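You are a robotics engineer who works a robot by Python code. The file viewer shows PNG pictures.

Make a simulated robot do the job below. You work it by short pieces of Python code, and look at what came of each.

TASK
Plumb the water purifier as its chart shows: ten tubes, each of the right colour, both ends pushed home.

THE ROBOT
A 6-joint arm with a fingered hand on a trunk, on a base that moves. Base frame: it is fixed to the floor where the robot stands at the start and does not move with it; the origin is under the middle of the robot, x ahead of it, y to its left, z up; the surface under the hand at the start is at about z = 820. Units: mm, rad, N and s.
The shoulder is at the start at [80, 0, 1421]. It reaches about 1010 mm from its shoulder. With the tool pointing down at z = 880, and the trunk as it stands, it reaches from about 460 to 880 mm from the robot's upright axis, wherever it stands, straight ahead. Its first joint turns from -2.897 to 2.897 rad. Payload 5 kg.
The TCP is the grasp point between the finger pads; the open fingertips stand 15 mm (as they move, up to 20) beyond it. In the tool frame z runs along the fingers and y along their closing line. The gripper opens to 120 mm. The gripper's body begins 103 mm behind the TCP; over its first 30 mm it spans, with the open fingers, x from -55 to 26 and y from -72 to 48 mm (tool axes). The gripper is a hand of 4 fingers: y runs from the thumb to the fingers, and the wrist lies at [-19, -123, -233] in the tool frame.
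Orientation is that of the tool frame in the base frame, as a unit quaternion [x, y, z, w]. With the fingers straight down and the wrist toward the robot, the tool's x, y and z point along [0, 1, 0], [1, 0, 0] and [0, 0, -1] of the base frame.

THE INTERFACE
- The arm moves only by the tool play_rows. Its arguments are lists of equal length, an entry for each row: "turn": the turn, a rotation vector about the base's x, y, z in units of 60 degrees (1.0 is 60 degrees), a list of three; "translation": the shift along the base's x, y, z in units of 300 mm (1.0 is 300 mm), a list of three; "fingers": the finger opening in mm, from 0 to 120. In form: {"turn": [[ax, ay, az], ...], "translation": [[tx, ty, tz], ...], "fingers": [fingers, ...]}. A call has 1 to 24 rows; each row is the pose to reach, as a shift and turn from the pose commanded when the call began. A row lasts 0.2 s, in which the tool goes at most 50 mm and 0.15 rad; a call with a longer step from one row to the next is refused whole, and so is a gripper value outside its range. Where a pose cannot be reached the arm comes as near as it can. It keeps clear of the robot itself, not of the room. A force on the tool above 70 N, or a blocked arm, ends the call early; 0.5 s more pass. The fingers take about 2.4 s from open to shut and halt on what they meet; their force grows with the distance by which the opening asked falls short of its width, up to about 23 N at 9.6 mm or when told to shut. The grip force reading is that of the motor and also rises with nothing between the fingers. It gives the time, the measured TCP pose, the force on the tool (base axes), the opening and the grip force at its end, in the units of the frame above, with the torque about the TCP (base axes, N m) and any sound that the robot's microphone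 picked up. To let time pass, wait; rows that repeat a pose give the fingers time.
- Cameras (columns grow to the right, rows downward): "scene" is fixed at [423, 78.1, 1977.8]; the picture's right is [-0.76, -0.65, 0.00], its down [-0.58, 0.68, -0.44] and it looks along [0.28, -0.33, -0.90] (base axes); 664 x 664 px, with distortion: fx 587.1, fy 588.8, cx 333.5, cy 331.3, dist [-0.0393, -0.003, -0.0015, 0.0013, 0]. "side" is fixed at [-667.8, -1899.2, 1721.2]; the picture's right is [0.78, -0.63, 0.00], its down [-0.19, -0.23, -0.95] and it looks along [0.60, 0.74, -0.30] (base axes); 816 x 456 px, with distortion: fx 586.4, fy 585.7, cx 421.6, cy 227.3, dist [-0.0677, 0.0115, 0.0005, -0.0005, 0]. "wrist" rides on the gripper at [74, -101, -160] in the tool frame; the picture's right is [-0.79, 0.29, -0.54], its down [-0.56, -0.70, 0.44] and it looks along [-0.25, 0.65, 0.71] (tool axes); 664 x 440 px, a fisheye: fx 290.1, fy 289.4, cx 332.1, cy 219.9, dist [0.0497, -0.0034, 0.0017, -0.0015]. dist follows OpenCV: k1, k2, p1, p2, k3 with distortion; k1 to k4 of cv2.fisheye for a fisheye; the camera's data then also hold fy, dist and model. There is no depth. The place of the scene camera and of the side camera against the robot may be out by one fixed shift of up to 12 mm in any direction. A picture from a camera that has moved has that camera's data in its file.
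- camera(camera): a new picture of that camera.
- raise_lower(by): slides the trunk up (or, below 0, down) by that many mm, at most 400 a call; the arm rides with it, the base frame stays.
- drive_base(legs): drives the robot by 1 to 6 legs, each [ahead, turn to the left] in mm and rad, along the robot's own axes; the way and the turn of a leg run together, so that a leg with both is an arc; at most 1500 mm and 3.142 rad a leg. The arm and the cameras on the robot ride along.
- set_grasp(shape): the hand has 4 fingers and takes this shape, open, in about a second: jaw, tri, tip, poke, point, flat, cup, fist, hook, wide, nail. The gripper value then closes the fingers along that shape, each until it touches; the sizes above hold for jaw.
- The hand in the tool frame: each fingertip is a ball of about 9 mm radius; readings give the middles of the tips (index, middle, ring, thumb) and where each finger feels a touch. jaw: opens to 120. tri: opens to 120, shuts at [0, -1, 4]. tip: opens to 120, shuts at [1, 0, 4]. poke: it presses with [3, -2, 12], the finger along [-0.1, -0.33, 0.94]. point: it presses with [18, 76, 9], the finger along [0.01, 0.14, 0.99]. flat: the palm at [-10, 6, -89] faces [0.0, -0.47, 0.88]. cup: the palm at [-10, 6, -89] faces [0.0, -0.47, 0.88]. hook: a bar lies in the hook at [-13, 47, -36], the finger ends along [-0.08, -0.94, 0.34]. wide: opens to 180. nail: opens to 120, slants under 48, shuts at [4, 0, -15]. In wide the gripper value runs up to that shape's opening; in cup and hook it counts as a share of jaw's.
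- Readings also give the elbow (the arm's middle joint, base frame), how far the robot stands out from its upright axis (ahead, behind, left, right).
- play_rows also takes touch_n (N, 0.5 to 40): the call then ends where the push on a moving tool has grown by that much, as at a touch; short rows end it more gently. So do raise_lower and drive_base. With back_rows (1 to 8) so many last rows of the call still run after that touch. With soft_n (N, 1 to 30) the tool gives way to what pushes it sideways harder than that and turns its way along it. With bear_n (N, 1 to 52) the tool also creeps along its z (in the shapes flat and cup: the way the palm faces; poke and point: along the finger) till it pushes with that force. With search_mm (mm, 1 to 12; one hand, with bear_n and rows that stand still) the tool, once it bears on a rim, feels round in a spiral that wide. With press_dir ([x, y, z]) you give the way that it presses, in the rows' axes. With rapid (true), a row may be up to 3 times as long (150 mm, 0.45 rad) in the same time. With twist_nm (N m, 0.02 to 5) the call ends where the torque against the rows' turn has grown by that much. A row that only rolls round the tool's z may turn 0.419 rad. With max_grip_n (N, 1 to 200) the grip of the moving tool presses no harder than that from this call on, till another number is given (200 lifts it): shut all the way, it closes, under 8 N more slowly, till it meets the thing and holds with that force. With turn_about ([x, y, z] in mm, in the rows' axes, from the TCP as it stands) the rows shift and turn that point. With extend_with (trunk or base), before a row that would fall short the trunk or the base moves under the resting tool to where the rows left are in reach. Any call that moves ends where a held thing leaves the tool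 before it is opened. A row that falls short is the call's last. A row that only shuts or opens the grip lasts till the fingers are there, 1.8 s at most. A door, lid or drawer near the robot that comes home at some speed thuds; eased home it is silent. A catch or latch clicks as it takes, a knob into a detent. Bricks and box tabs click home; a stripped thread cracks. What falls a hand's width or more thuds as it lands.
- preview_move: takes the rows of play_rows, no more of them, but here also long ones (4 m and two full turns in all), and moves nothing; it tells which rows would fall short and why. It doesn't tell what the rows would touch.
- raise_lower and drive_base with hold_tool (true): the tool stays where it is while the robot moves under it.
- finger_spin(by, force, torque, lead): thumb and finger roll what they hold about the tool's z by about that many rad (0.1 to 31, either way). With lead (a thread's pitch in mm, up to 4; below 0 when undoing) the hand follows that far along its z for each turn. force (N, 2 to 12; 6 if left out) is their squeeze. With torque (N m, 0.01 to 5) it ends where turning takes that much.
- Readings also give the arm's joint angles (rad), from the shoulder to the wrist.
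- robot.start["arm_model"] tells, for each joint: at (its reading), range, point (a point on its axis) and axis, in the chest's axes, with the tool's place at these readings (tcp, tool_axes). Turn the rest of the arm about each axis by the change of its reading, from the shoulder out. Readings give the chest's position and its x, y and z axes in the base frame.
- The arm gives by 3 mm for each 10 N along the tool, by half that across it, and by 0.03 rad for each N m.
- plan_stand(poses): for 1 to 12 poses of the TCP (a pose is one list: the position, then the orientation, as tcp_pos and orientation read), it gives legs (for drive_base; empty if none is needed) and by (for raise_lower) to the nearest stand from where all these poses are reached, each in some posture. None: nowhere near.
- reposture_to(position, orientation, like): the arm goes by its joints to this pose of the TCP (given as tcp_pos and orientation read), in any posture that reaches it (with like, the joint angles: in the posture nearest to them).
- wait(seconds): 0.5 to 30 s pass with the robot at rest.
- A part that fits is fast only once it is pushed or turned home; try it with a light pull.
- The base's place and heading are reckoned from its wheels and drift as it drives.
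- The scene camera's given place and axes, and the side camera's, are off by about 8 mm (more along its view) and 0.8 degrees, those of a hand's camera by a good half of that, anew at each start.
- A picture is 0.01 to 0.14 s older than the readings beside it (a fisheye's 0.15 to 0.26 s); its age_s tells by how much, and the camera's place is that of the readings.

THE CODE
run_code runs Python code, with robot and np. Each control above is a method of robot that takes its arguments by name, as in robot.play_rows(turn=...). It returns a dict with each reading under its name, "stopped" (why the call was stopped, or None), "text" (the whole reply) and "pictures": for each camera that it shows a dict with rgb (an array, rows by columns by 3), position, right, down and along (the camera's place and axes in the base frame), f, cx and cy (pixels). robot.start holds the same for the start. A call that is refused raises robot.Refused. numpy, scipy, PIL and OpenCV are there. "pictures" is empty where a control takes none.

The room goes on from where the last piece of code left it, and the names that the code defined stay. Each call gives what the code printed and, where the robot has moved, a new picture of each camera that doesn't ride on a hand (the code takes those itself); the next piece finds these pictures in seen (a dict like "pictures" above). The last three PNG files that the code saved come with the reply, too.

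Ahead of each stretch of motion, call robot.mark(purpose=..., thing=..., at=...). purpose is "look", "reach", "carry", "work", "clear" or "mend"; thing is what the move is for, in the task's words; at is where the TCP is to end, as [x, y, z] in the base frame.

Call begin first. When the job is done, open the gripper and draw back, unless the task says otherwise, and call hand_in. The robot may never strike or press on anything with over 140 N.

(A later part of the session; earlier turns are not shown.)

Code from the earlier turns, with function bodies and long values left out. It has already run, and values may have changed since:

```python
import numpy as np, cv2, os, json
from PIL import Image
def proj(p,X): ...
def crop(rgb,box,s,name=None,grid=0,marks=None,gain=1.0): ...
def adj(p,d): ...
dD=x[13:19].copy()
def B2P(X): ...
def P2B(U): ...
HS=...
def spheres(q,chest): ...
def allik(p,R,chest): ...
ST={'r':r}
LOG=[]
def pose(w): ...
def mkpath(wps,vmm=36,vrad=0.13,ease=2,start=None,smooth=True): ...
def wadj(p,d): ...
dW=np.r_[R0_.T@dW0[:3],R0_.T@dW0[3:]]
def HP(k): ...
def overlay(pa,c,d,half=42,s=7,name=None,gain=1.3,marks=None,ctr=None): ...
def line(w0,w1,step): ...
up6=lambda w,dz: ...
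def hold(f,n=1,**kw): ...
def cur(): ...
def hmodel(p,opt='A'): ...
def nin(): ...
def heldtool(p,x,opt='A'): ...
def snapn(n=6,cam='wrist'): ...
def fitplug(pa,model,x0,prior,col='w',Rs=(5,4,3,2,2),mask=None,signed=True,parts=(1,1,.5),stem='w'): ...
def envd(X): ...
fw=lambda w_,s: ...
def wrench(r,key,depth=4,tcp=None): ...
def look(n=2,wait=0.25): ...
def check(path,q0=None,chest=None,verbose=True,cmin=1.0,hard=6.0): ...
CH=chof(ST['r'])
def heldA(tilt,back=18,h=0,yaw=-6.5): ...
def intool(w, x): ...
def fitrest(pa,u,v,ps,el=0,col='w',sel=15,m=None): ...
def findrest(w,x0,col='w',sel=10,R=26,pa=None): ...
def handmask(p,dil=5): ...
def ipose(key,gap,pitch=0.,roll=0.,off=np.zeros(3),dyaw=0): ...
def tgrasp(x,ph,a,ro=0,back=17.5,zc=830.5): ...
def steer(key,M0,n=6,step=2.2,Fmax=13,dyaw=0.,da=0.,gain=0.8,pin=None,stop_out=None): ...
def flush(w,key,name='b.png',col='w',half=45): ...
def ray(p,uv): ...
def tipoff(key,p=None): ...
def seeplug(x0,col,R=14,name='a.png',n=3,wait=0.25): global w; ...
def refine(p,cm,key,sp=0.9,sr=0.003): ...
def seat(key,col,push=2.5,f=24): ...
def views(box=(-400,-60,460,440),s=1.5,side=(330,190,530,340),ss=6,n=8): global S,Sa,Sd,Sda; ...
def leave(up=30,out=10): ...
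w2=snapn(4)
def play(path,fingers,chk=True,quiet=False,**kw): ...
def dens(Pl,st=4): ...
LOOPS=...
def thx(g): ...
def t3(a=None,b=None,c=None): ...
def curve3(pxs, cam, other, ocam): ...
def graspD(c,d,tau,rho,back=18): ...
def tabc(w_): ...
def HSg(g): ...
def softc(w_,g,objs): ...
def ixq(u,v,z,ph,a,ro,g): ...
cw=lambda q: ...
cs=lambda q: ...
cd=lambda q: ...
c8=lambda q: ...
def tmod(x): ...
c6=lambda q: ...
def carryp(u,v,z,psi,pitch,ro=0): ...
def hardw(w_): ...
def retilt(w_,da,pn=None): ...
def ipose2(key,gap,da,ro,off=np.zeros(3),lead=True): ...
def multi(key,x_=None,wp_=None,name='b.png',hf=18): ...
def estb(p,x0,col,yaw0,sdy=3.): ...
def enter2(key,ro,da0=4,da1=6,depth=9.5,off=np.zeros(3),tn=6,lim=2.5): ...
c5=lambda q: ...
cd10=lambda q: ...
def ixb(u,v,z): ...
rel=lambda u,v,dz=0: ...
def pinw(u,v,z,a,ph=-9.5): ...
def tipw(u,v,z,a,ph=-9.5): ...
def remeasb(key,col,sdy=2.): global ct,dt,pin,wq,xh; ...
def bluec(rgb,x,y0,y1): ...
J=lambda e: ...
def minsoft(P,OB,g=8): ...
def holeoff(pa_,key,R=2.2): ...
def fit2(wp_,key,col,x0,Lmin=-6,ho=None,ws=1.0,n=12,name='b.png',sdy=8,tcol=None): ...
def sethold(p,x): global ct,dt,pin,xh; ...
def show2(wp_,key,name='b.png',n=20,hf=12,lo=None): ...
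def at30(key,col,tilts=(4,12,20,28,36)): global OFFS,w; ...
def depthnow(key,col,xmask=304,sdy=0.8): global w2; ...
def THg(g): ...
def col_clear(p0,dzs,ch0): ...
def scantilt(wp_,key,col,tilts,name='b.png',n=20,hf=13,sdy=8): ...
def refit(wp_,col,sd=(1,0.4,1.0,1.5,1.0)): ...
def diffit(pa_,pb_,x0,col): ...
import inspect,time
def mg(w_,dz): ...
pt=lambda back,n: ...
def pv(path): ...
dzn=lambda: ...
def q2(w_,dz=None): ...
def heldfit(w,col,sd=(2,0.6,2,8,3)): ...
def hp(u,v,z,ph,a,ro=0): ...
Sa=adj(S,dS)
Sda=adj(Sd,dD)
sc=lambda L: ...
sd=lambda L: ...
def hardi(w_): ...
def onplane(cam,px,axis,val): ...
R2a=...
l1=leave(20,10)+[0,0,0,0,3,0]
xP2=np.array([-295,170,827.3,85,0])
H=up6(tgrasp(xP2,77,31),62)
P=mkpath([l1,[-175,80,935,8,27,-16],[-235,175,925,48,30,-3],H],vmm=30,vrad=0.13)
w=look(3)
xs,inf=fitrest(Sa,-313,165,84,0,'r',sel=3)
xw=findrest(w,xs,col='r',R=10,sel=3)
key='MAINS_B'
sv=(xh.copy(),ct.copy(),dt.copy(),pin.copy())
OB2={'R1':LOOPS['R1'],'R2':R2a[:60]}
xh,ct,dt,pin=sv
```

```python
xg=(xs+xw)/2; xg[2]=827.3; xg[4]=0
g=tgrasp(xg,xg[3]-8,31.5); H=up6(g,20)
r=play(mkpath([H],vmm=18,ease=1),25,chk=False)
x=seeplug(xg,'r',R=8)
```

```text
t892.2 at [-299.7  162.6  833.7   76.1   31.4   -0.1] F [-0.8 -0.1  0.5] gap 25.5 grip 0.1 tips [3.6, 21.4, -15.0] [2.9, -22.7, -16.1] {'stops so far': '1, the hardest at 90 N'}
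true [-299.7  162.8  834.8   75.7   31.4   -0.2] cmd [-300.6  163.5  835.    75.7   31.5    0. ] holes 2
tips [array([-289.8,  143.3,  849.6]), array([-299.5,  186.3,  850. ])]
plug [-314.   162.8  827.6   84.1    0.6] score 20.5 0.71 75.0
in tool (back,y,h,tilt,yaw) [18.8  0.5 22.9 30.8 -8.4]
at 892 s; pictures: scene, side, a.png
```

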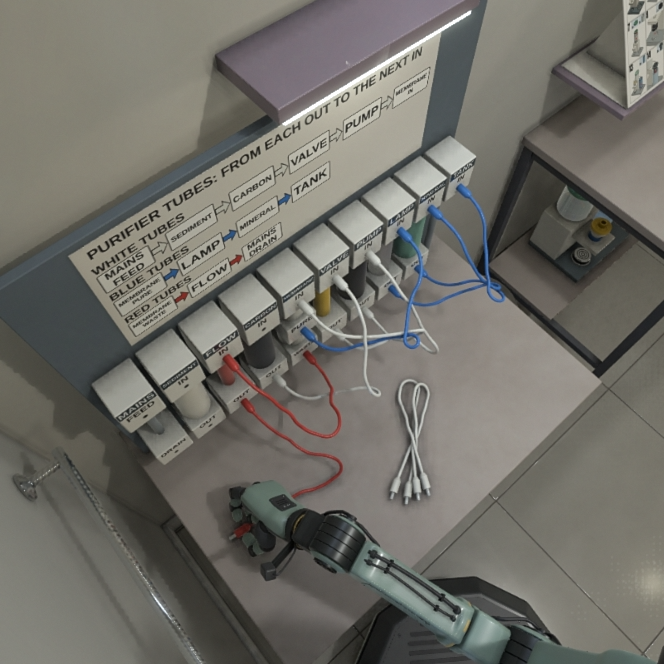

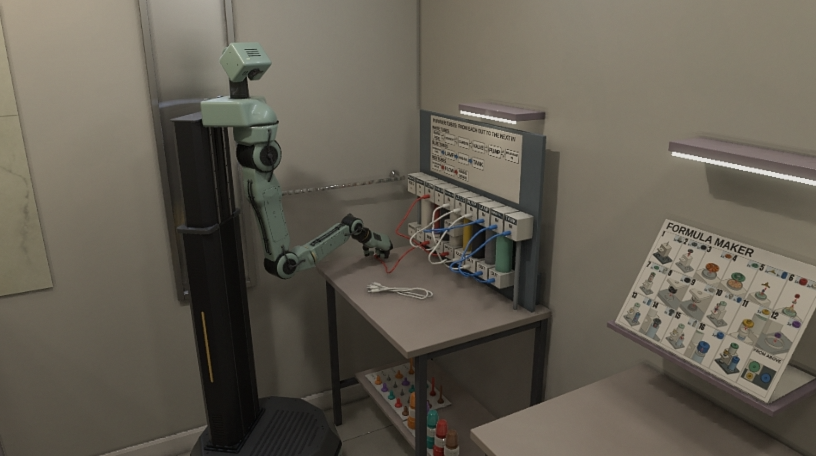

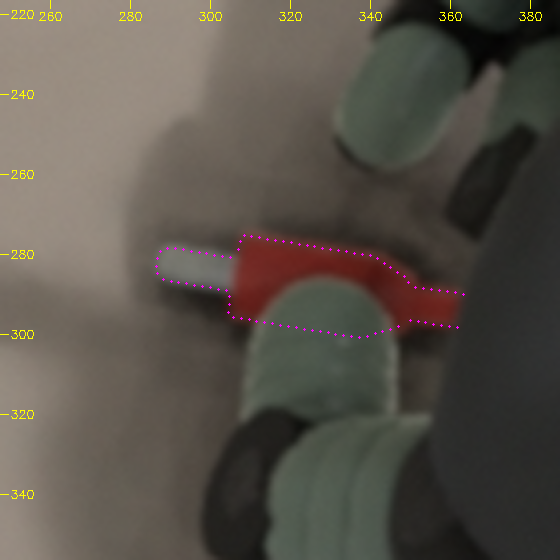

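```python
def tpick(x,col,a,back=17.5,gap=25,dpsi=8,tn=2.5):
    global w,r
    xg=np.array(x,float); xg[4]=0; xg[2]=827.3
    g=tgrasp(xg,xg[3]-dpsi,a,0,back=back)
    r=play(line(cur(),up6(g,-0.5),5),gap,touch_n=tn,chk=False)
    zt=B2P(r['tcp_pos'])[2]
    if zt>819.5: raise RuntimeError('high')
    r=hold(0,1,bear_n=4,press_dir=[0,0,-1],max_grip_n=200); ST['cmd']=None
    w=look(3); print(intool(w,xg))
    x0=np.array([back,0,1.0,a,-7.]); xn,inf=fitplug(wadj(w,dW),hmodel(w),x0,lambda x:1.5*(x-x0)/np.array([3,0.6,2,3,2]),col=col,stem='g',mask=handmask(w,3),Rs=(5,4,3,2,2),parts=(.7,1,0)); print(xn.round(1),inf['rms'],inf['W'])
    sethold(w,xn); overlay(wadj(w,dW),*hmodel(w)(xn),name='a.png',half=60,s=5,gain=1.6); ST['cmd']=w['true'].copy()
tpick(x,'r',31.5,back=17.8)
```

```text
t894.1 at [-299.5  161.2  815.5   76.5   31.4   -0.2] F [-0.7  1.5  1. ] gap 25.0 grip 0.0 tips [3.6, 21.4, -15.0] [3.8, -21.8, -17.9] STOP stopped in row 5: the force on the tool changed by as much as was asked; the commanded pose now lies on the ro {'stops so far': '1, the hardest at 90 N'}
t896.0 at [-299.1  161.2  815.2   76.6   31.4   -0.3] F [0.  1.  4.5] gap 7.3 grip 23.1 tips [6.9, 9.6, -15.1] [2.8, -16.9, -17.5] touch [[5.7, 4.2, -12.9], None, None, [4.1, -11.5, -11.9]] {'stops so far': '1, the hardest at 90 N'}
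true [-299.9  162.1  815.1   76.3   31.4   -0.1] cmd [-299.1  161.2  815.2   76.6   31.4   -0.3] holes 2
[18.8 -0.2  3.3 31.4 -7.8]
[16.7 -0.   1.2 29.7 -6.5] 0.71 78.0
at 896 s; pictures: scene, side, a.png
```

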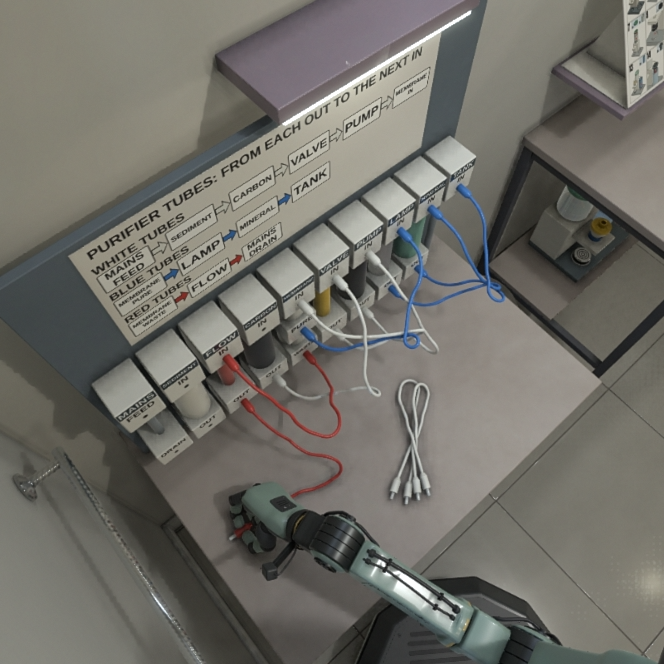

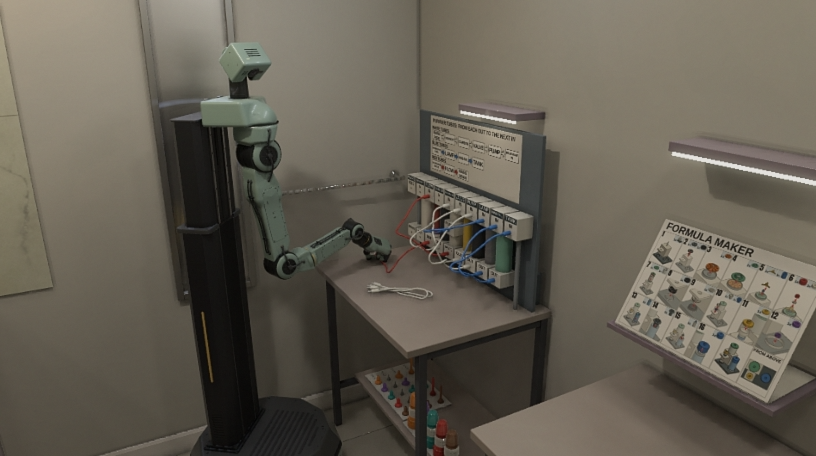

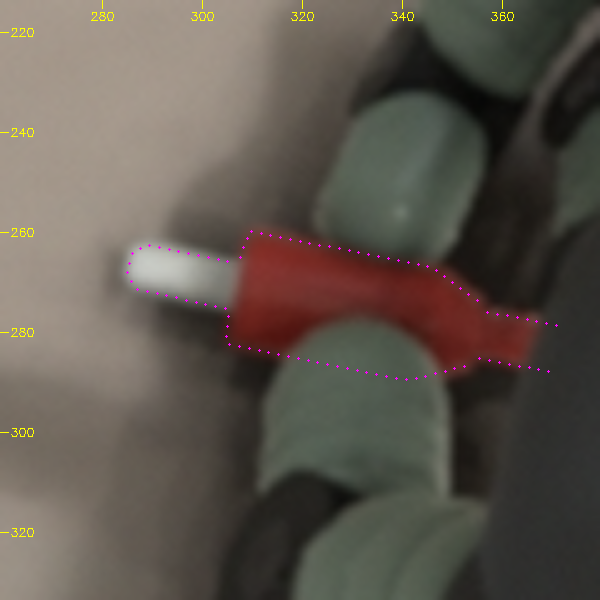

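```python
xx=xh.copy(); xx[3]=30.5; xx[4]=-6.3; xx[0]=17; sethold(w,xx)
RO=33; c0=cur(); A=ipose2(key,28,9,RO,lead=False); print(A.round(1))
wps=[up6(c0,22)+[0,0,0,0,4,0],hp(-282,135,880,55,45,8),hp(-292,85,908,18,46,25),A]
P=mkpath(wps,vmm=20,vrad=0.11); print(len(P),pv(P)[:60])
def allc(w_,dz=None):
    ch=CH+[0,0,dzn() if dz is None else dz]; q=allik(*pose(w_),ch); S_=spheres(q,ch); D=envd(S_[:,:3])-S_[:,3:]; D[22:,0]=99; i=np.unravel_index(D.argmin(),D.shape); return round(D.min()),int(i[0]),int(i[1])
for w_ in P: print(w_.round(0),softc(w_,7,OB2),mg(w_,dzn()),allc(w_))
```

```text
[-311.9   44.1  891.2   -7.6   35.4   33.4]
17 every row is in reach
fingertips at the last pose, as now be
[-300.  162.  822.   76.   33.   -0.] R1:104(4) R2:70(11) tab 4 hard 37  0.77j2 (37, 21, 0)
[-299.  159.  834.   74.   35.    1.] R1:99(4) R2:67(11) tab 17 hard 45  0.75j2 (45, 21, 0)
[-296.  151.  846.   69.   39.    3.] R1:95(4) R2:63(11) tab 25 hard 52  0.73j2 (52, 21, 0)
[-294.  144.  854.   64.   41.    5.] R1:94(4) R2:61(11) tab 29 hard 55  0.72j2 (55, 21, 0)
[-292.  136.  860.   58.   43.    7.] R1:96(4) R2:61(11) tab 32 hard 58  0.72j2 (58, 21, 0)
[-292.  128.  866.   53.   44.    9.] R1:98(4) R2:62(11) tab 36 hard 61  0.72j2 (61, 21, 0)
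[-292.  120.  871.   47.   45.   12.] R1:98(7) R2:65(11) tab 38 hard 63  0.73j2 (63, 21, 0)
[-293.  112.  876.   42.   45.   14.] R1:99(7) R2:69(11) tab 41 hard 66  0.75j2 (66, 21, 0)
[-294.  104.  881.   36.   46.   17.] R1:99(9) R2:68(15) tab 44 hard 69  0.77j2 (69, 21, 0)
[-296.   96.  885.   30.   45.   19.] R1:100(9) R2:68(15) tab 46 hard 71  0.72j4 (71, 21, 0)
[-298.   88.  888.   24.   45.   22.] R1:103(9) R2:69(15) tab 48 hard 74  0.66j4 (74, 21, 0)
[-300.   79.  890.   18.   44.   24.] R1:106(9) R2:71(15) tab 50 hard 75  0.59j4 (71, 26, 1)
[-303.   71.  891.   12.   42.   27.] R1:110(9) R2:73(15) tab 51 hard 60  0.54j4 (60, 12, 5)
[-306.   62.  892.    6.   40.   29.] R1:115(9) R2:77(15) tab 52 hard 46  0.48j4 (46, 12, 5)
[-309.   53.  892.   -1.   38.   31.] R1:122(9) R2:81(15) tab 52 hard 34  0.44j4 (34, 12, 5)
[-311.   47.  891.   -5.   36.   33.] R1:126(9) R2:85(15) tab 51 hard 27  0.41j4 (27, 12, 5)
[-312.   44.  891.   -8.   35.   33.] R1:129(9) R2:87(15) tab 51 hard 24  0.40j4 (24, 12, 5)
at 896 s; pictures: scene, side
```

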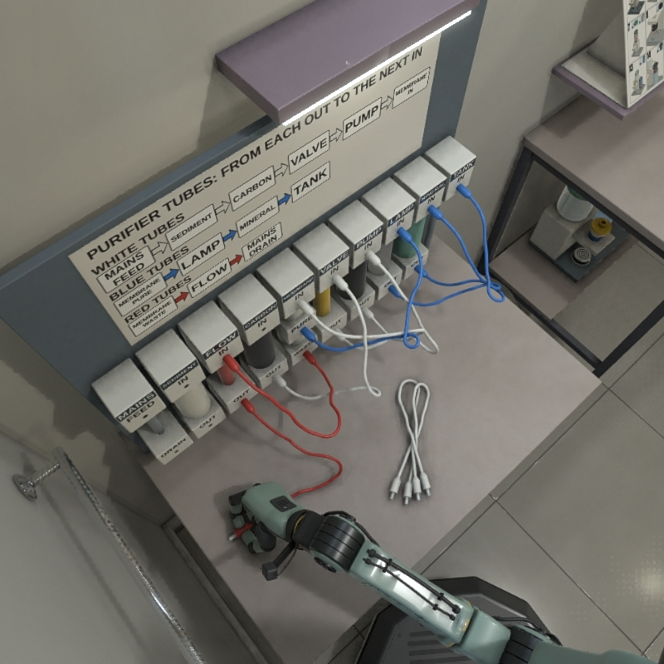

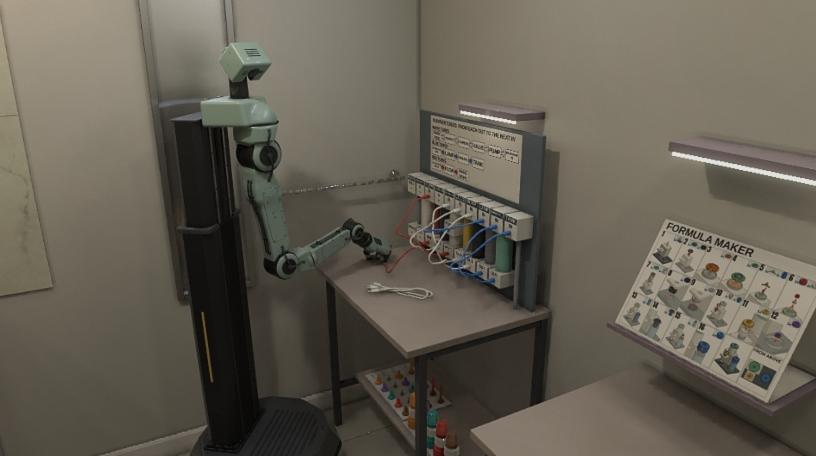

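```python
RO=36; A=ipose2(key,28,9,RO,lead=False)
wps=[up6(c0,22)+[0,0,0,0,4,0],hp(-282,135,880,55,45,9),hp(-292,85,908,18,46,28),A]
P=mkpath(wps,vmm=20,vrad=0.11); t_=pv(P); assert t_.startswith('every'); print(allc(P[-1]))
robot.mark(purpose='carry',thing='red tube, second plug',at=P2B(A[:3]).tolist())
r=play(P,0)
at30(key,'r',tilts=(12,20,28,36))
```

```text
(34, 12, 5)
rows 18 ik True margin (0.42, 4, 17) hard (34.0, 2, 'bar', 17) fingers (5.0, 14, 'table', 0) dq 0.13 q_end [-0.33  0.48  1.45 -0.35 -1.59  2.48]
t900.3 at [-313.3   43.7  888.5   -7.7   35.1   36.5] F [-0.8  0.8  0.4] gap 3.7 grip 16.9 tips [4.9, 10.4, -14.0] [2.0, -15.6, -15.6] touch [[3.9, 5.0, -10.7], None, None, [4.7, -9.3, -10.9]] {'stops so far': '1, the hardest at 90 N'}
true [-313.9   46.2  888.2   -8.    34.8   36.2] cmd [-312.9   44.1  891.6   -7.9   34.9   36.4] holes 2
held [16.9  0.6  4.  24.  -7.9] yaws [np.float64(-9.4), np.float64(-7.1), np.float64(-7.1)] 0.55 74.0 tl 6.4 gap 3.7 grip 16.9
(array([-1.4, 30.4, -5. ]), np.float64(7.5), np.float64(13.2)) ['MAINS_B', 'SED_B']
hole off [-0.1   0.06]
at 905 s; pictures: scene, side, a.png, b.png
```

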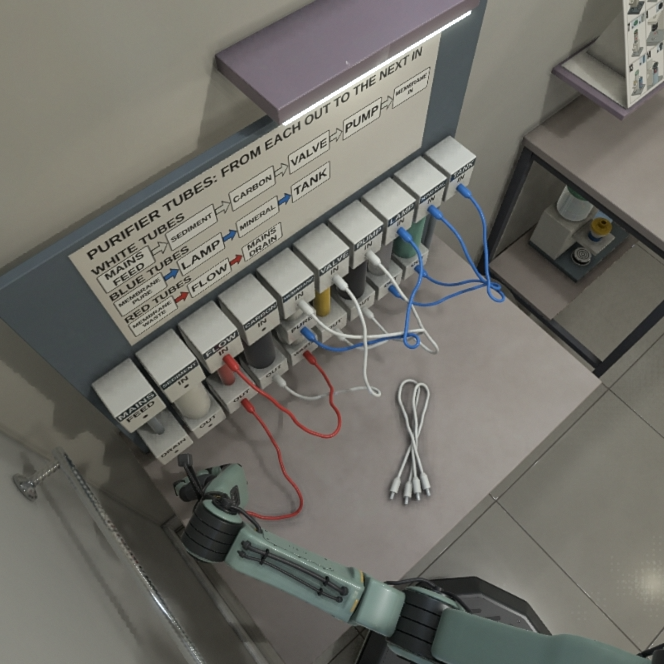

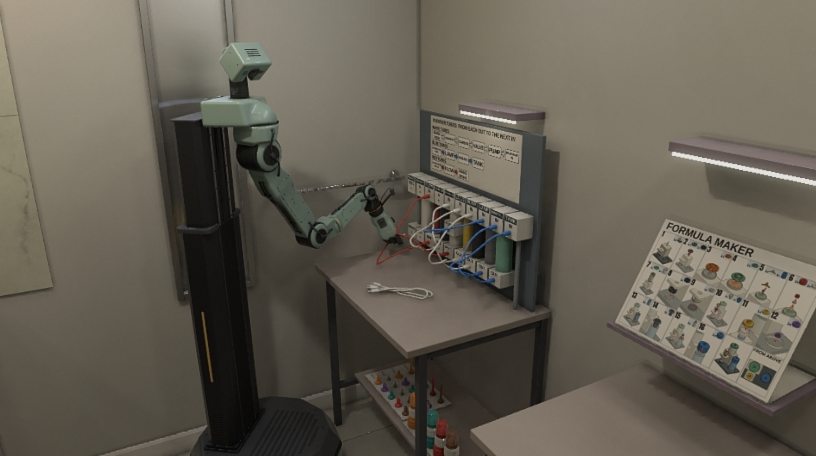

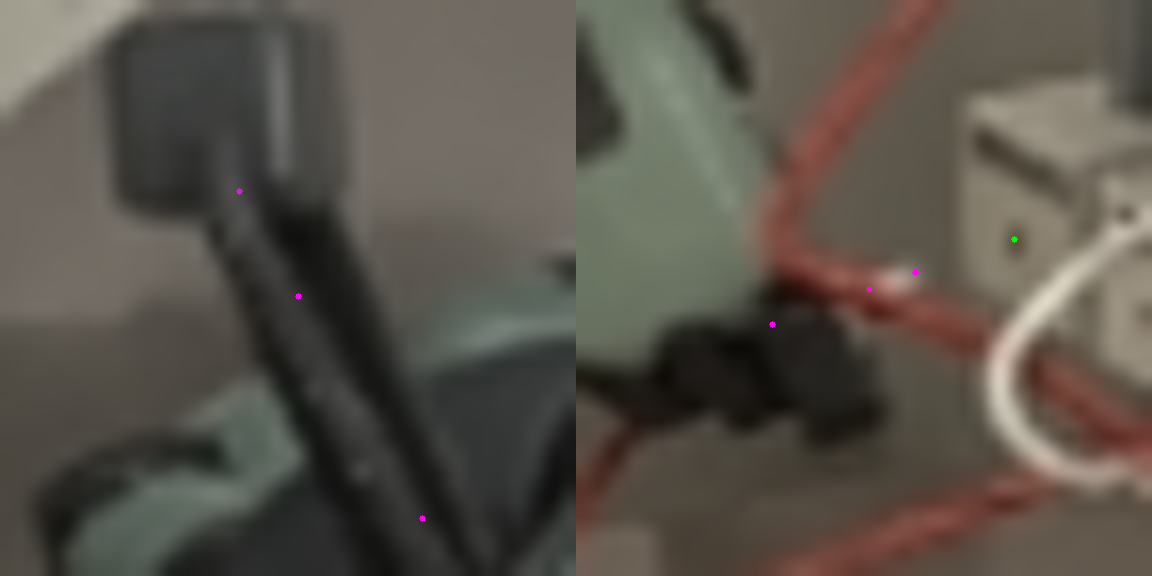

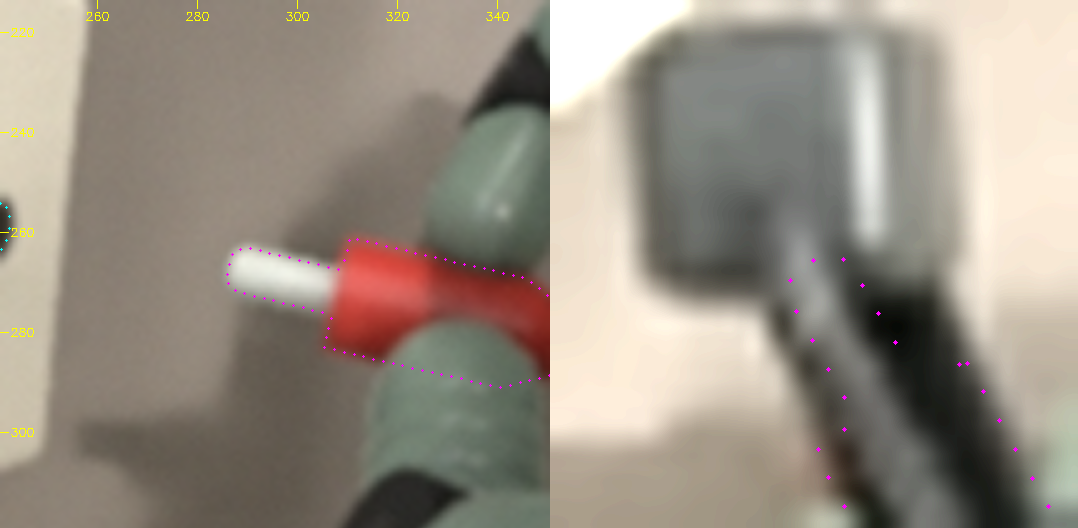

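```python
def cands(wp_,col,tilts,sdy=8):
    pw=wadj(wp_,dW); m=handmask(wp_,3); out=[]; x0=xh.copy(); t1,R1=pose(cur())
    for tl in tilts:
        xi=x0.copy(); xi[4]+=0.5*(tl-xi[3]); xi[3]=tl
        x,inf=fitplug(pw,hmodel(wp_),xi,lambda x:1.5*(x-xi)/np.array([4,0.4,1.2,0.05,sdy]),col=col,stem='g',mask=m,Rs=(3,2,2),parts=(.8,1,0))
        c_,d_=heldtool(wp_,x); c=t1+R1@c_; d=R1@d_; out.append((x,c,d)); print(x.round(1),inf['rms'],inf['W'],(B2P(c+13.8*d)-B2P(HP(key))).round(1))
    return out
C=cands(w,'r',(18,22,26,30,34))
Sd=snapn(30,'side'); Sda=adj(Sd,dD)
ctr=np.round(proj(Sda,HP(key)-18*nin())[0]).astype(int); hf=11; s=48
im=crop(Sd['rgb'],(ctr[0]-hf,ctr[1]-hf,ctr[0]+hf,ctr[1]+hf),s,gain=1.6).copy()
tq=lambda X:tuple(((proj(Sda,X)[0]-ctr+hf+.5)*s).round().astype(int).tolist())
for x_,c,d in C:
    cv2.line(im,tq(c),tq(c+11*d),(255,0,255),1); cv2.circle(im,tq(c+11*d),3,(255,0,255),-1); cv2.putText(im,str(round(x_[3])),tuple(np.add(tq(c+11*d),[8,4]).tolist()),0,0.5,(255,255,0),1)
cv2.circle(im,tq(HP(key)),4,(0,255,0),-1)
Image.fromarray(im).save('a.png')
```

```text
[ 16.3   0.5   4.   18.  -11.3] 0.62 77.0 [-1.2 31.6 -1.6]
[16.8  0.6  3.9 22.  -9.1] 0.57 77.0 [-1.2 30.7 -3.7]
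[17.1  0.6  3.9 26.  -6.9] 0.56 77.0 [-1.4 30.1 -6. ]
[17.2  0.6  3.9 30.  -4.5] 0.66 76.0 [-1.6 29.9 -8.5]
[17.4  0.6  3.9 34.  -2.1] 0.66 72.0 [ -1.8  29.8 -11.1]
at 905 s; pictures: a.png
```

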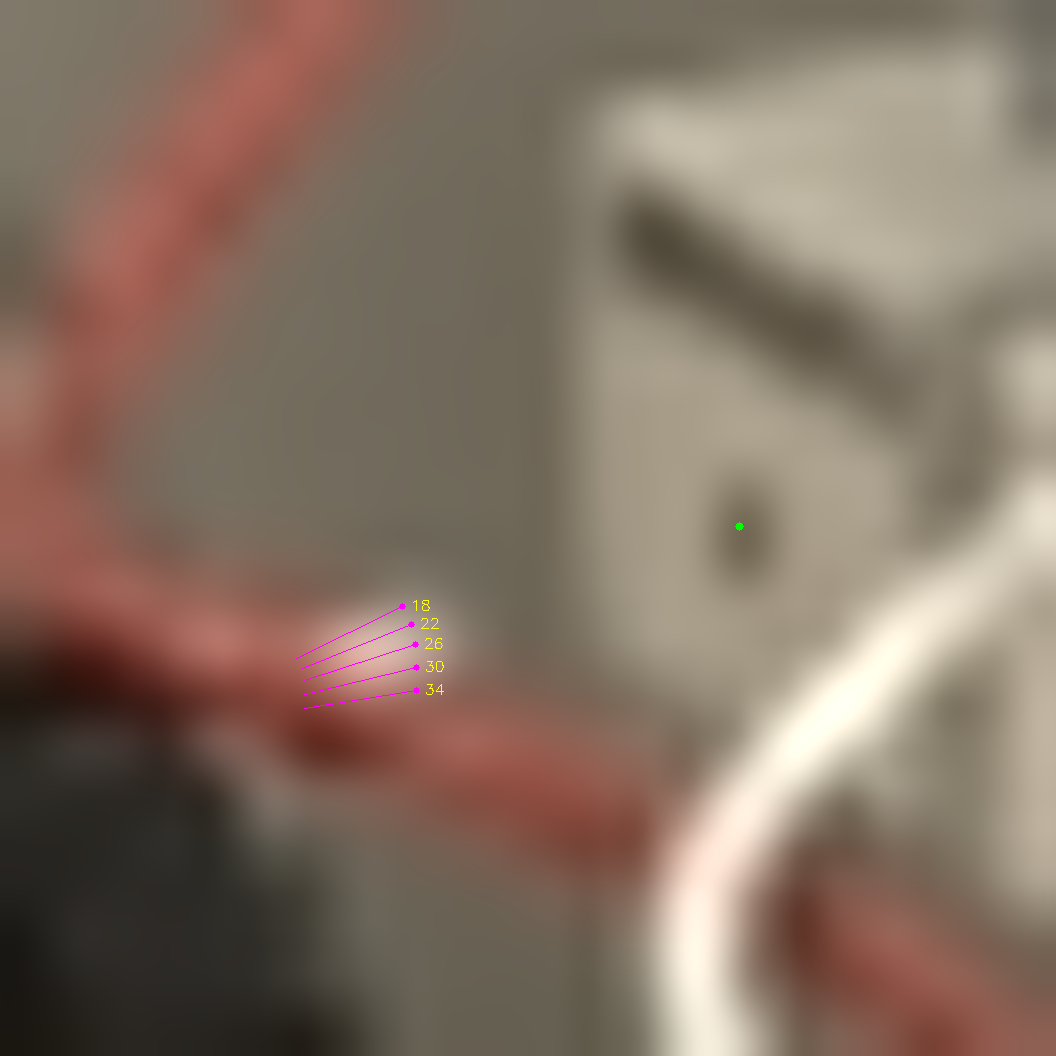

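```python
sethold(w,np.array([17.1,0.6,3.9,25.5,-7.2])); print(tipoff(key),HS[:3])
RO=35
for da in (5,7,9):
    w_=retilt(ipose(key,-13.8,0,RO),da); print(da,w_.round(1),hardi(w_),hardi(fw(w_,3)),allc(w_),softc(w_,5,OB2))
A=ipose2(key,10,5,RO); print(A.round(1),allc(A))
P=mkpath([A],vmm=8,vrad=0.06,ease=1)
robot.mark(purpose='carry',thing='red tube, second plug',at=P2B(A[:3]).tolist())
r=play(P,0,chk=False); M0=np.mean([wrench(l,key)[1] for l in LOG[-2:]],0)
time.sleep(0.25); wq=snapn(3); ST['cmd']=refine(wq,cur(),key)
refit(wq,'r',sd=(0.7,0.3,0.7,0.8,0.8)); show2(wq,key)
def sideview(wp_,col,tilts,name='a.png',back=12,hf=11,s=48):
    global Sd,Sda
    C=cands(wp_,col,tilts); Sd=snapn(30,'side'); Sda=adj(Sd,dD)
    ctr=np.round(proj(Sda,HP(key)-back*nin())[0]).astype(int)
    im=crop(Sd['rgb'],(ctr[0]-hf,ctr[1]-hf,ctr[0]+hf,ctr[1]+hf),s,gain=1.6).copy()
    tq=lambda X:tuple(((proj(Sda,X)[0]-ctr+hf+.5)*s).round().astype(int).tolist())
    for x_,c,d in C:
        cv2.line(im,tq(c-12*d),tq(c+11*d),(255,0,255),1); cv2.circle(im,tq(c+11*d),3,(255,0,255),-1); cv2.circle(im,tq(c),2,(0,0,255),-1); cv2.putText(im,str(round(x_[3])),tuple(np.add(tq(c+11*d),[8,4]).tolist()),0,0.5,(255,255,0),1)
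    cv2.circle(im,tq(HP(key)),4,(0,255,0),-1); Image.fromarray(im).save(name); return C
C=sideview(wq,'r',(18,22,26,30))
```

```text
(array([-1.4, 30.1, -5.8]), np.float64(7.3), np.float64(11.7)) [[  75.  -107.  -168.    13.5]
 [  45.   -90.  -175.    10. ]
 [ -19.  -123.  -233.    58. ]]
5 [-308.8    4.9  899.6   -8.9   25.5   34.7] (np.float64(6.0), (np.int64(0), np.int64(1))) (np.float64(3.0), (np.int64(0), np.int64(1))) (4, 24, 1) R1:121(4) R2:76(15) tab 59 hard 6
7 [-308.7    4.5  899.7   -8.9   27.5   34.7] (np.float64(11.9), (np.int64(0), np.int64(1))) (np.float64(8.9), (np.int64(0), np.int64(1))) (4, 24, 1) R1:125(4) R2:76(15) tab 59 hard 12
9 [-308.6    4.1  899.8   -8.9   29.5   34.7] (np.float64(17.8), (np.int64(0), np.int64(1))) (np.float64(14.8), (np.int64(0), np.int64(1))) (4, 24, 1) R1:128(4) R2:77(15) tab 59 hard 18
[-311.    28.5  896.7   -8.9   25.4   35.2] (28, 24, 1)
t906.3 at [-310.1   24.9  898.5   -8.6   25.9   35.7] F [-0.6 -0.  -0.1] gap 4.0 grip 10.3 tips [6.0, 11.0, -12.5] [3.3, -16.2, -17.0] touch [[1.8, 3.8, -8.5], None, None, [3.4, -8.8, -10.3]] {'stops so far': '1, the hardest at 90 N'}
refined [-310.1   27.7  896.3   -9.    25.5   35.3] chain [-311.    28.5  896.7   -8.9   25.4   35.2] holes ['MAINS_B', 'SED_B']
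held [16.4  0.3  4.9 25.6 -7.3] 0.6 72.0 gap 4.0 grip 10.3
(array([ 0. ,  8.7, -1.4]), np.float64(2.8), np.float64(4.2))
hole off [0.   1.07]
[ 15.2   0.3   5.3  18.  -11. ] 0.6 74.0 [0.4 9.8 2.4]
[15.9  0.3  5.2 22.  -9. ] 0.56 75.0 [0.2 9.1 0.4]
[16.2  0.3  5.1 26.  -6.9] 0.58 75.0 [-0.1  8.9 -1.9]
[16.3  0.3  5.2 30.  -4.3] 0.63 74.0 [-0.3  9.1 -4.4]
at 906 s; pictures: scene, side, b.png, a.png
```

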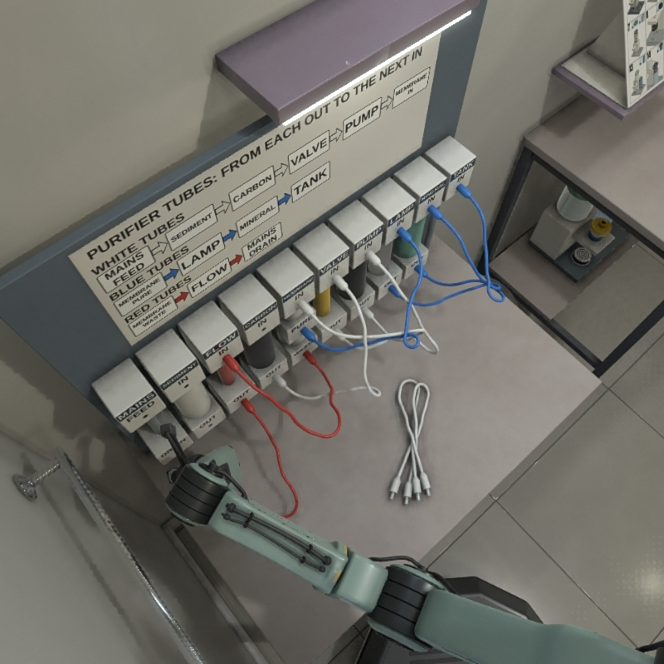

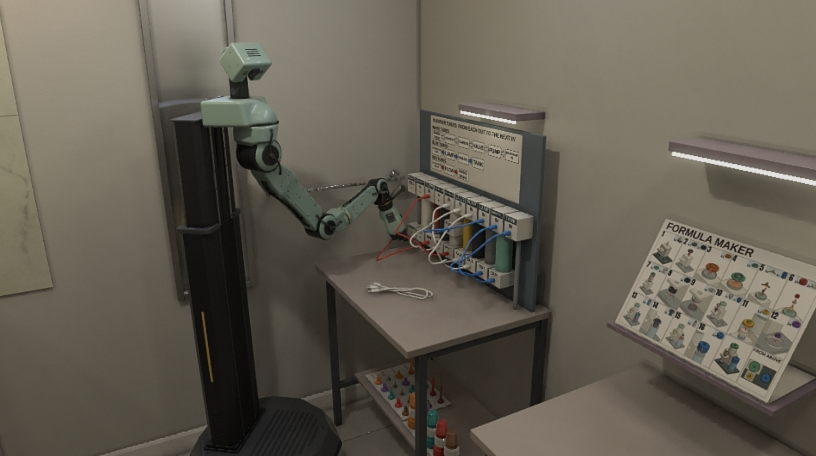

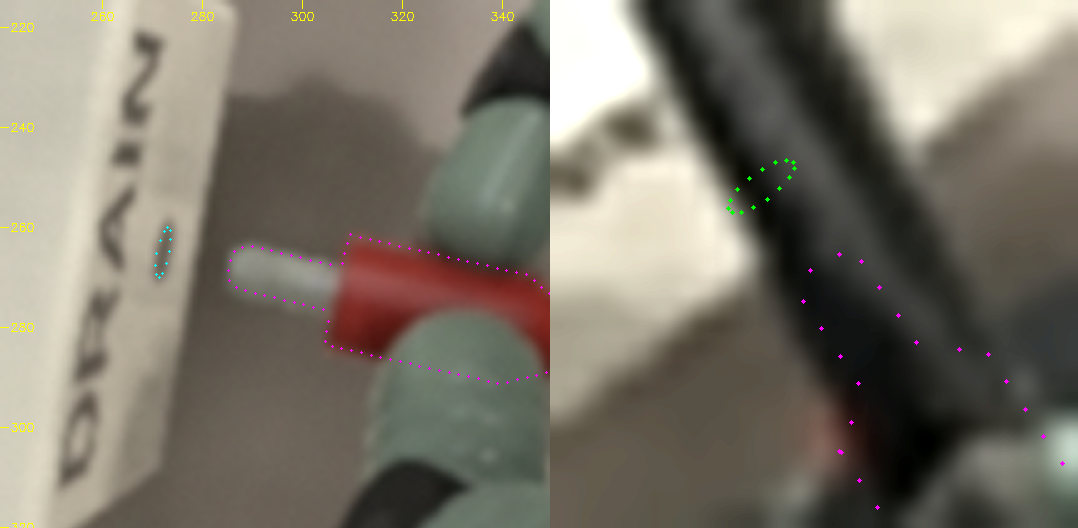

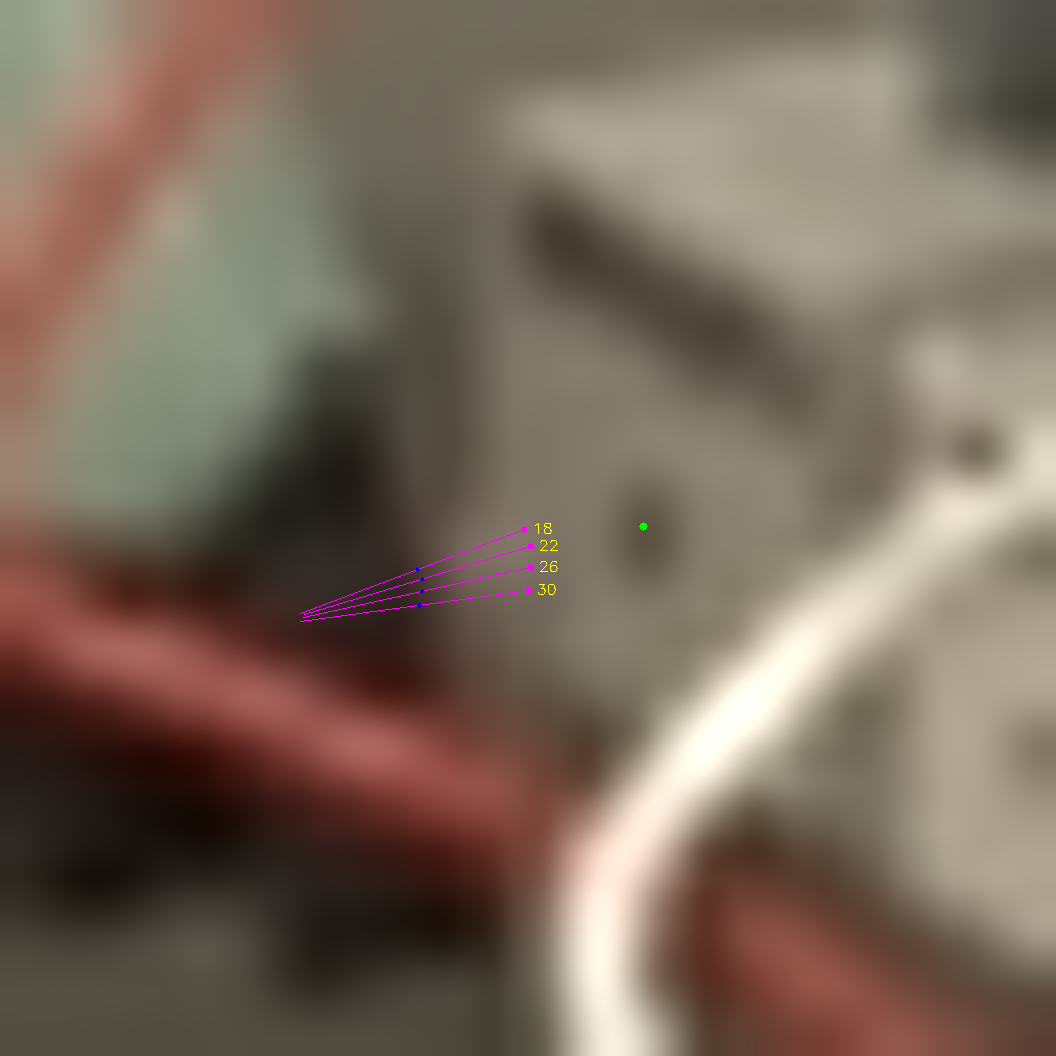

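```python
sethold(wq,np.array([16.1,0.3,5.1,23.5,-8.2])); print(tipoff(key))
print([hardi(fw(retilt(ipose(key,-13.8,0,RO),da),2)) for da in (6,8,9)])
dep=enter2(key,RO,6,8.5,tn=3.5)
x=depthnow(key,'r',303)
```

```text
(array([ 0.1,  8.9, -0.5]), np.float64(3.2), np.float64(6.3))
[(np.float64(-0.5), (np.int64(0), np.int64(1))), (np.float64(5.5), (np.int64(0), np.int64(1))), (np.float64(8.4), (np.int64(0), np.int64(1)))]
t909.5 at [-309.    11.8  901.4  -10.1   25.7   35.2] F [1.4 1.2 0.1] gap 2.8 grip 22.7 tips [5.5, 11.5, -13.1] [1.5, -15.0, -16.0] touch [[1.6, 5.5, -7.3], None, None, [1.3, -8.9, -9.0]] STOP stopped in row 14: the force on the tool changed by as much as was asked; the commanded pose now lies on the r {'stops so far': '1, the hardest at 90 N'}
F [-1.2 -1.4  0.1] M [ 3.  14.  59.5] out 24.5 depth 5.4 minclear 12.9
true [-310.    14.4  899.1  -10.    25.7   35. ] cmd [-309.    11.8  901.4  -10.1   25.7   35.2] holes 0
held [16.6  0.3  5.7 24.7 -8.1] 0.42 53.0 tip [ 0.1 -3.8  0.4] 3.7 5.5
at 910 s; pictures: scene, side, b.png
```

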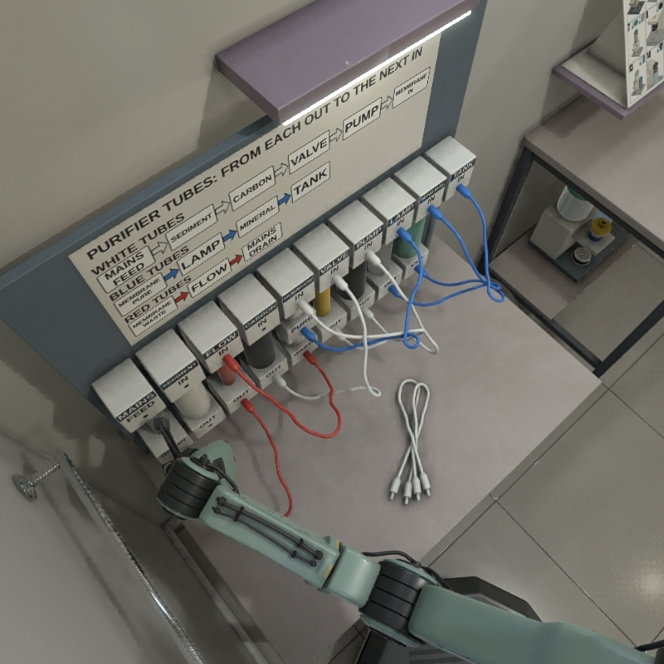

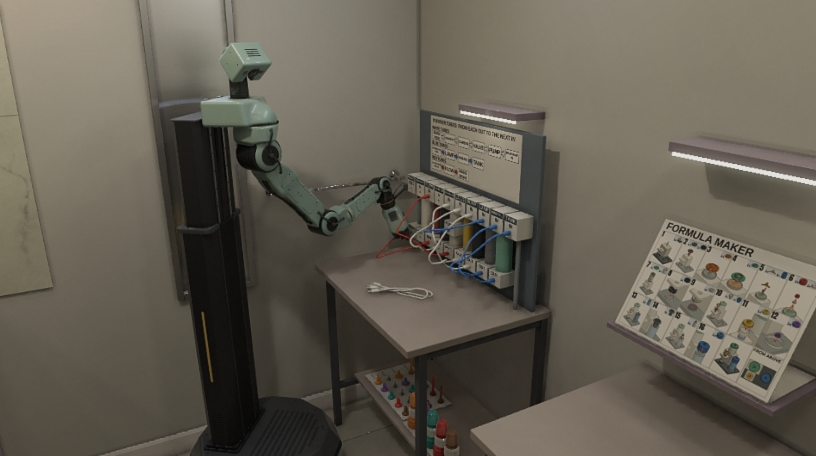

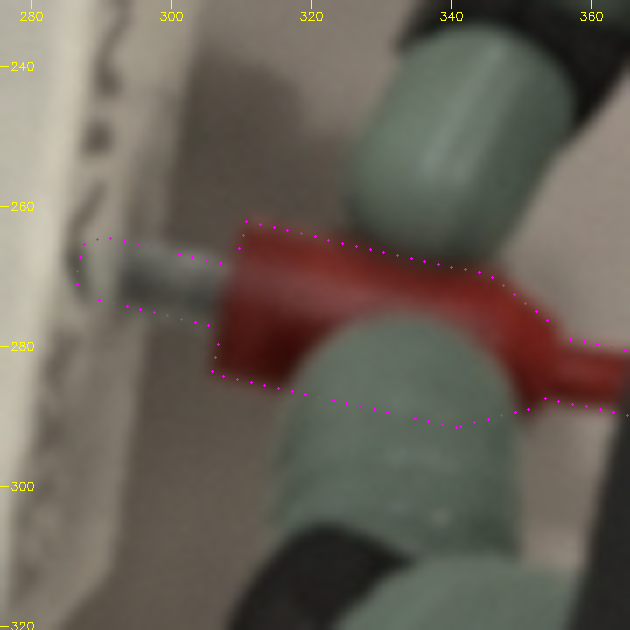

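```python
sethold(w2,x); print(hardi(cur()),hardi(fw(cur(),13)))
r=steer(key,M0,n=4,step=2.2,Fmax=15,pin=pin,da=2,stop_out=12)
x=depthnow(key,'r',303)
```

```text
(np.float64(14.1), (np.int64(0), np.int64(1))) (np.float64(1.1), (np.int64(0), np.int64(1)))
t910.4 du 0.7 dz 0.2 s 2.2 -> F [-2.6 -0.7  0.2] M [-8.   5.  55.5] out 24.3 gap 2.9 grip 23.2 tl 9 
t910.8 du 0.7 dz 0.1 s 2.2 -> F [-4.2 -0.5 -0.7] M [ -7.  -18.   55.5] out 23.1 gap 2.7 grip 22.8 tl 10 
t911.5 du 0.7 dz -0.2 s 2.2 -> F [-4.6  1.5  0.6] M [ -7.  -10.   10.5] out 20.0 gap 2.6 grip 23.0 tl 11 
t912.1 du 0.1 dz -0.1 s 2.2 -> F [-8.6  0.  -0.2] M [-9.  -1.  34.5] out 19.9 gap 2.7 grip 23.0 tl 13 
true [-307.8    8.2  900.   -10.1   27.9   34.8] cmd [-306.7    2.8  901.4  -10.1   27.7   35.2] holes 0
held [15.6  0.5  5.4 31.3 -8.1] 0.49 53.0 tip [ 0.3 -7.8 -0.5] 1.3 1.8
at 912 s; pictures: scene, side, b.png
```

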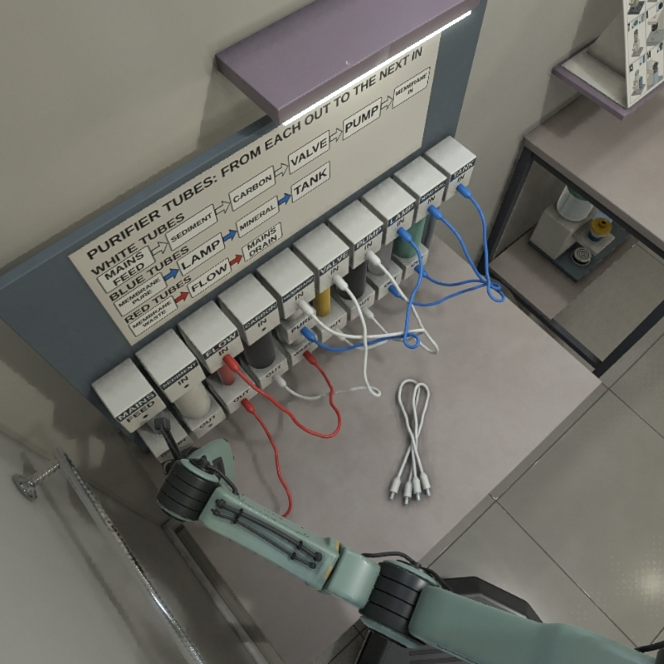

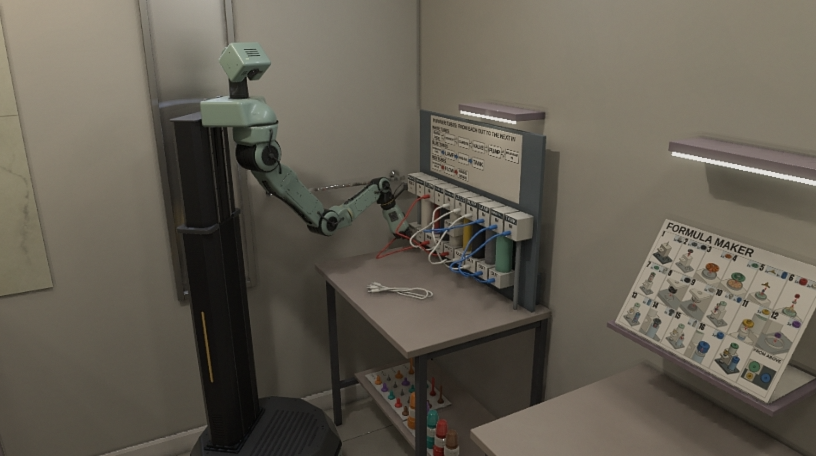

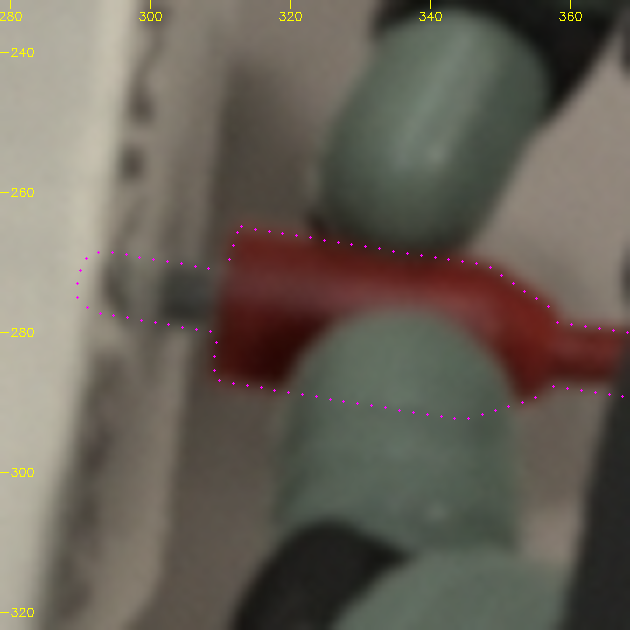

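```python
sethold(w2,x); print(hardi(w2['true']))
r=steer(key,M0,n=6,step=2.3,Fmax=17,pin=pin,da=1,stop_out=11.5)
```

```text
(np.float64(17.2), (np.int64(0), np.int64(1)))
t912.6 du 0.4 dz -0.0 s 2.3 -> F [-10.6   2.    0.3] M [  1.  -19.  -21.5] out 19.4 gap 3.0 grip 23.2 tl 13 
t913.3 du -0.3 dz -0.3 s 2.3 -> F [-8.4  0.6  1.2] M [-29.    5.   28.5] out 15.6 gap 3.4 grip 23.4 tl 12 
t913.6 du 0.4 dz 0.1 s 2.3 -> F [-10.    0.2   2. ] M [-37.   51.    3.5] out 12.9 gap 3.4 grip 23.4 tl 14 
t914.1 du 0.0 dz 0.7 s 2.3 -> F [-11.8   2.1   1.1] M [-28.   21.    4.5] out 12.2 gap 3.4 grip 22.8 tl 14 snap
at 914 s; pictures: scene, side
```

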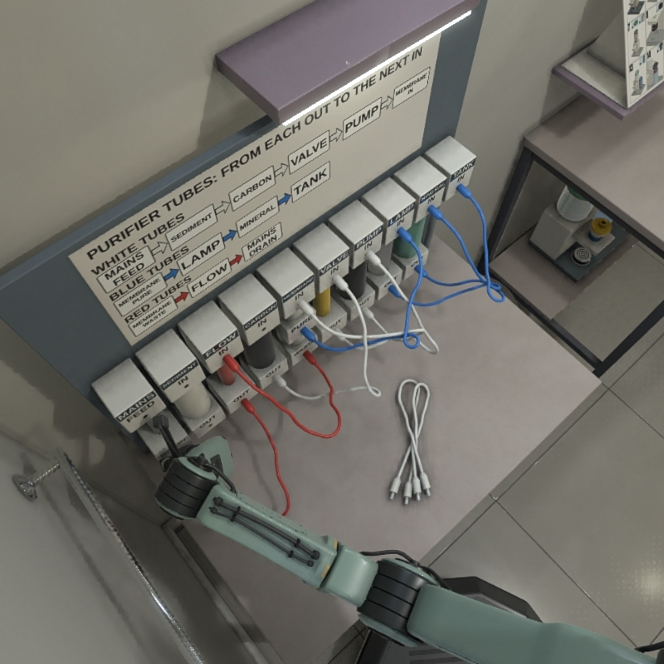

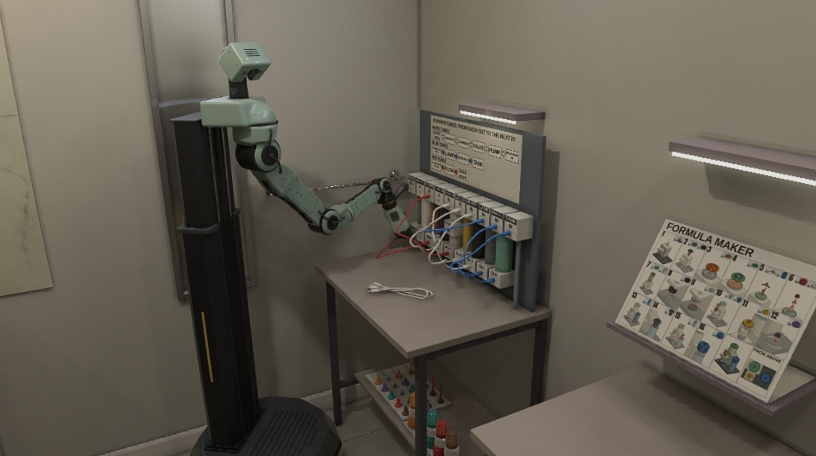

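```python
r=seat(key,'r',push=1.4); w=look(); flush(w,key,'a.png',col='r')
views((-400,-60,460,440),s=1.5,side=(300,190,460,310),ss=7,n=12)
```

```text
t914.5 at [-306.2   -1.8  902.4  -10.    28.7   35.1] F [-0.7 12.5  0.7] gap 3.4 grip 22.7 tips [5.9, 9.7, -13.5] [0.0, -13.4, -17.0] touch [[1.0, 5.3, -8.9], None, None, [1.3, -9.3, -9.4]] {'stops so far': '1, the hardest at 90 N'}
t915.3 at [-305.7    0.9  901.7   -9.9   29.    35.3] F [-0.7 -7.8 -0.2] gap 1.8 grip 23.5 tips [6.1, 9.8, -13.0] [1.2, -14.5, -16.2] touch [[2.1, 3.6, -7.7], None, None, [1.1, -9.8, -9.3]] {'stops so far': '1, the hardest at 90 N'}
t916.0 at [-305.8   -0.8  902.8  -10.1   28.7   35.1] F [ 0.   0.  -0.4] gap 19.0 grip 0.0 tips [4.8, 19.8, -15.3] [3.5, -20.4, -15.7] {'stops so far': '1, the hardest at 90 N'}
t916.4 at [-305.7   -0.8  902.9  -10.1   28.7   35.1] F [ 0.1  0.8 -0.9] mean [-0.3 -0.1  0.3] gap 25.2 grip 0.1 tips [4.2, 22.1, -15.0] [2.4, -22.5, -16.9] {'stops so far': '1, the hardest at 90 N'}
MAINS_B pushed -12.5 pulled 7.8 out at pull 14.1
true [-307.     1.8  900.   -10.1   28.6   34.8] cmd [-306.5   -0.1  902.2  -10.1   28.7   35.2] holes 1
MAINS_B shoulder stands out by 0.6 [ 0.   0.6 -0.2  0.7  0.7] 0.64 60.0
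at 916 s; pictures: scene, side, a.png, b.png, c.png
```

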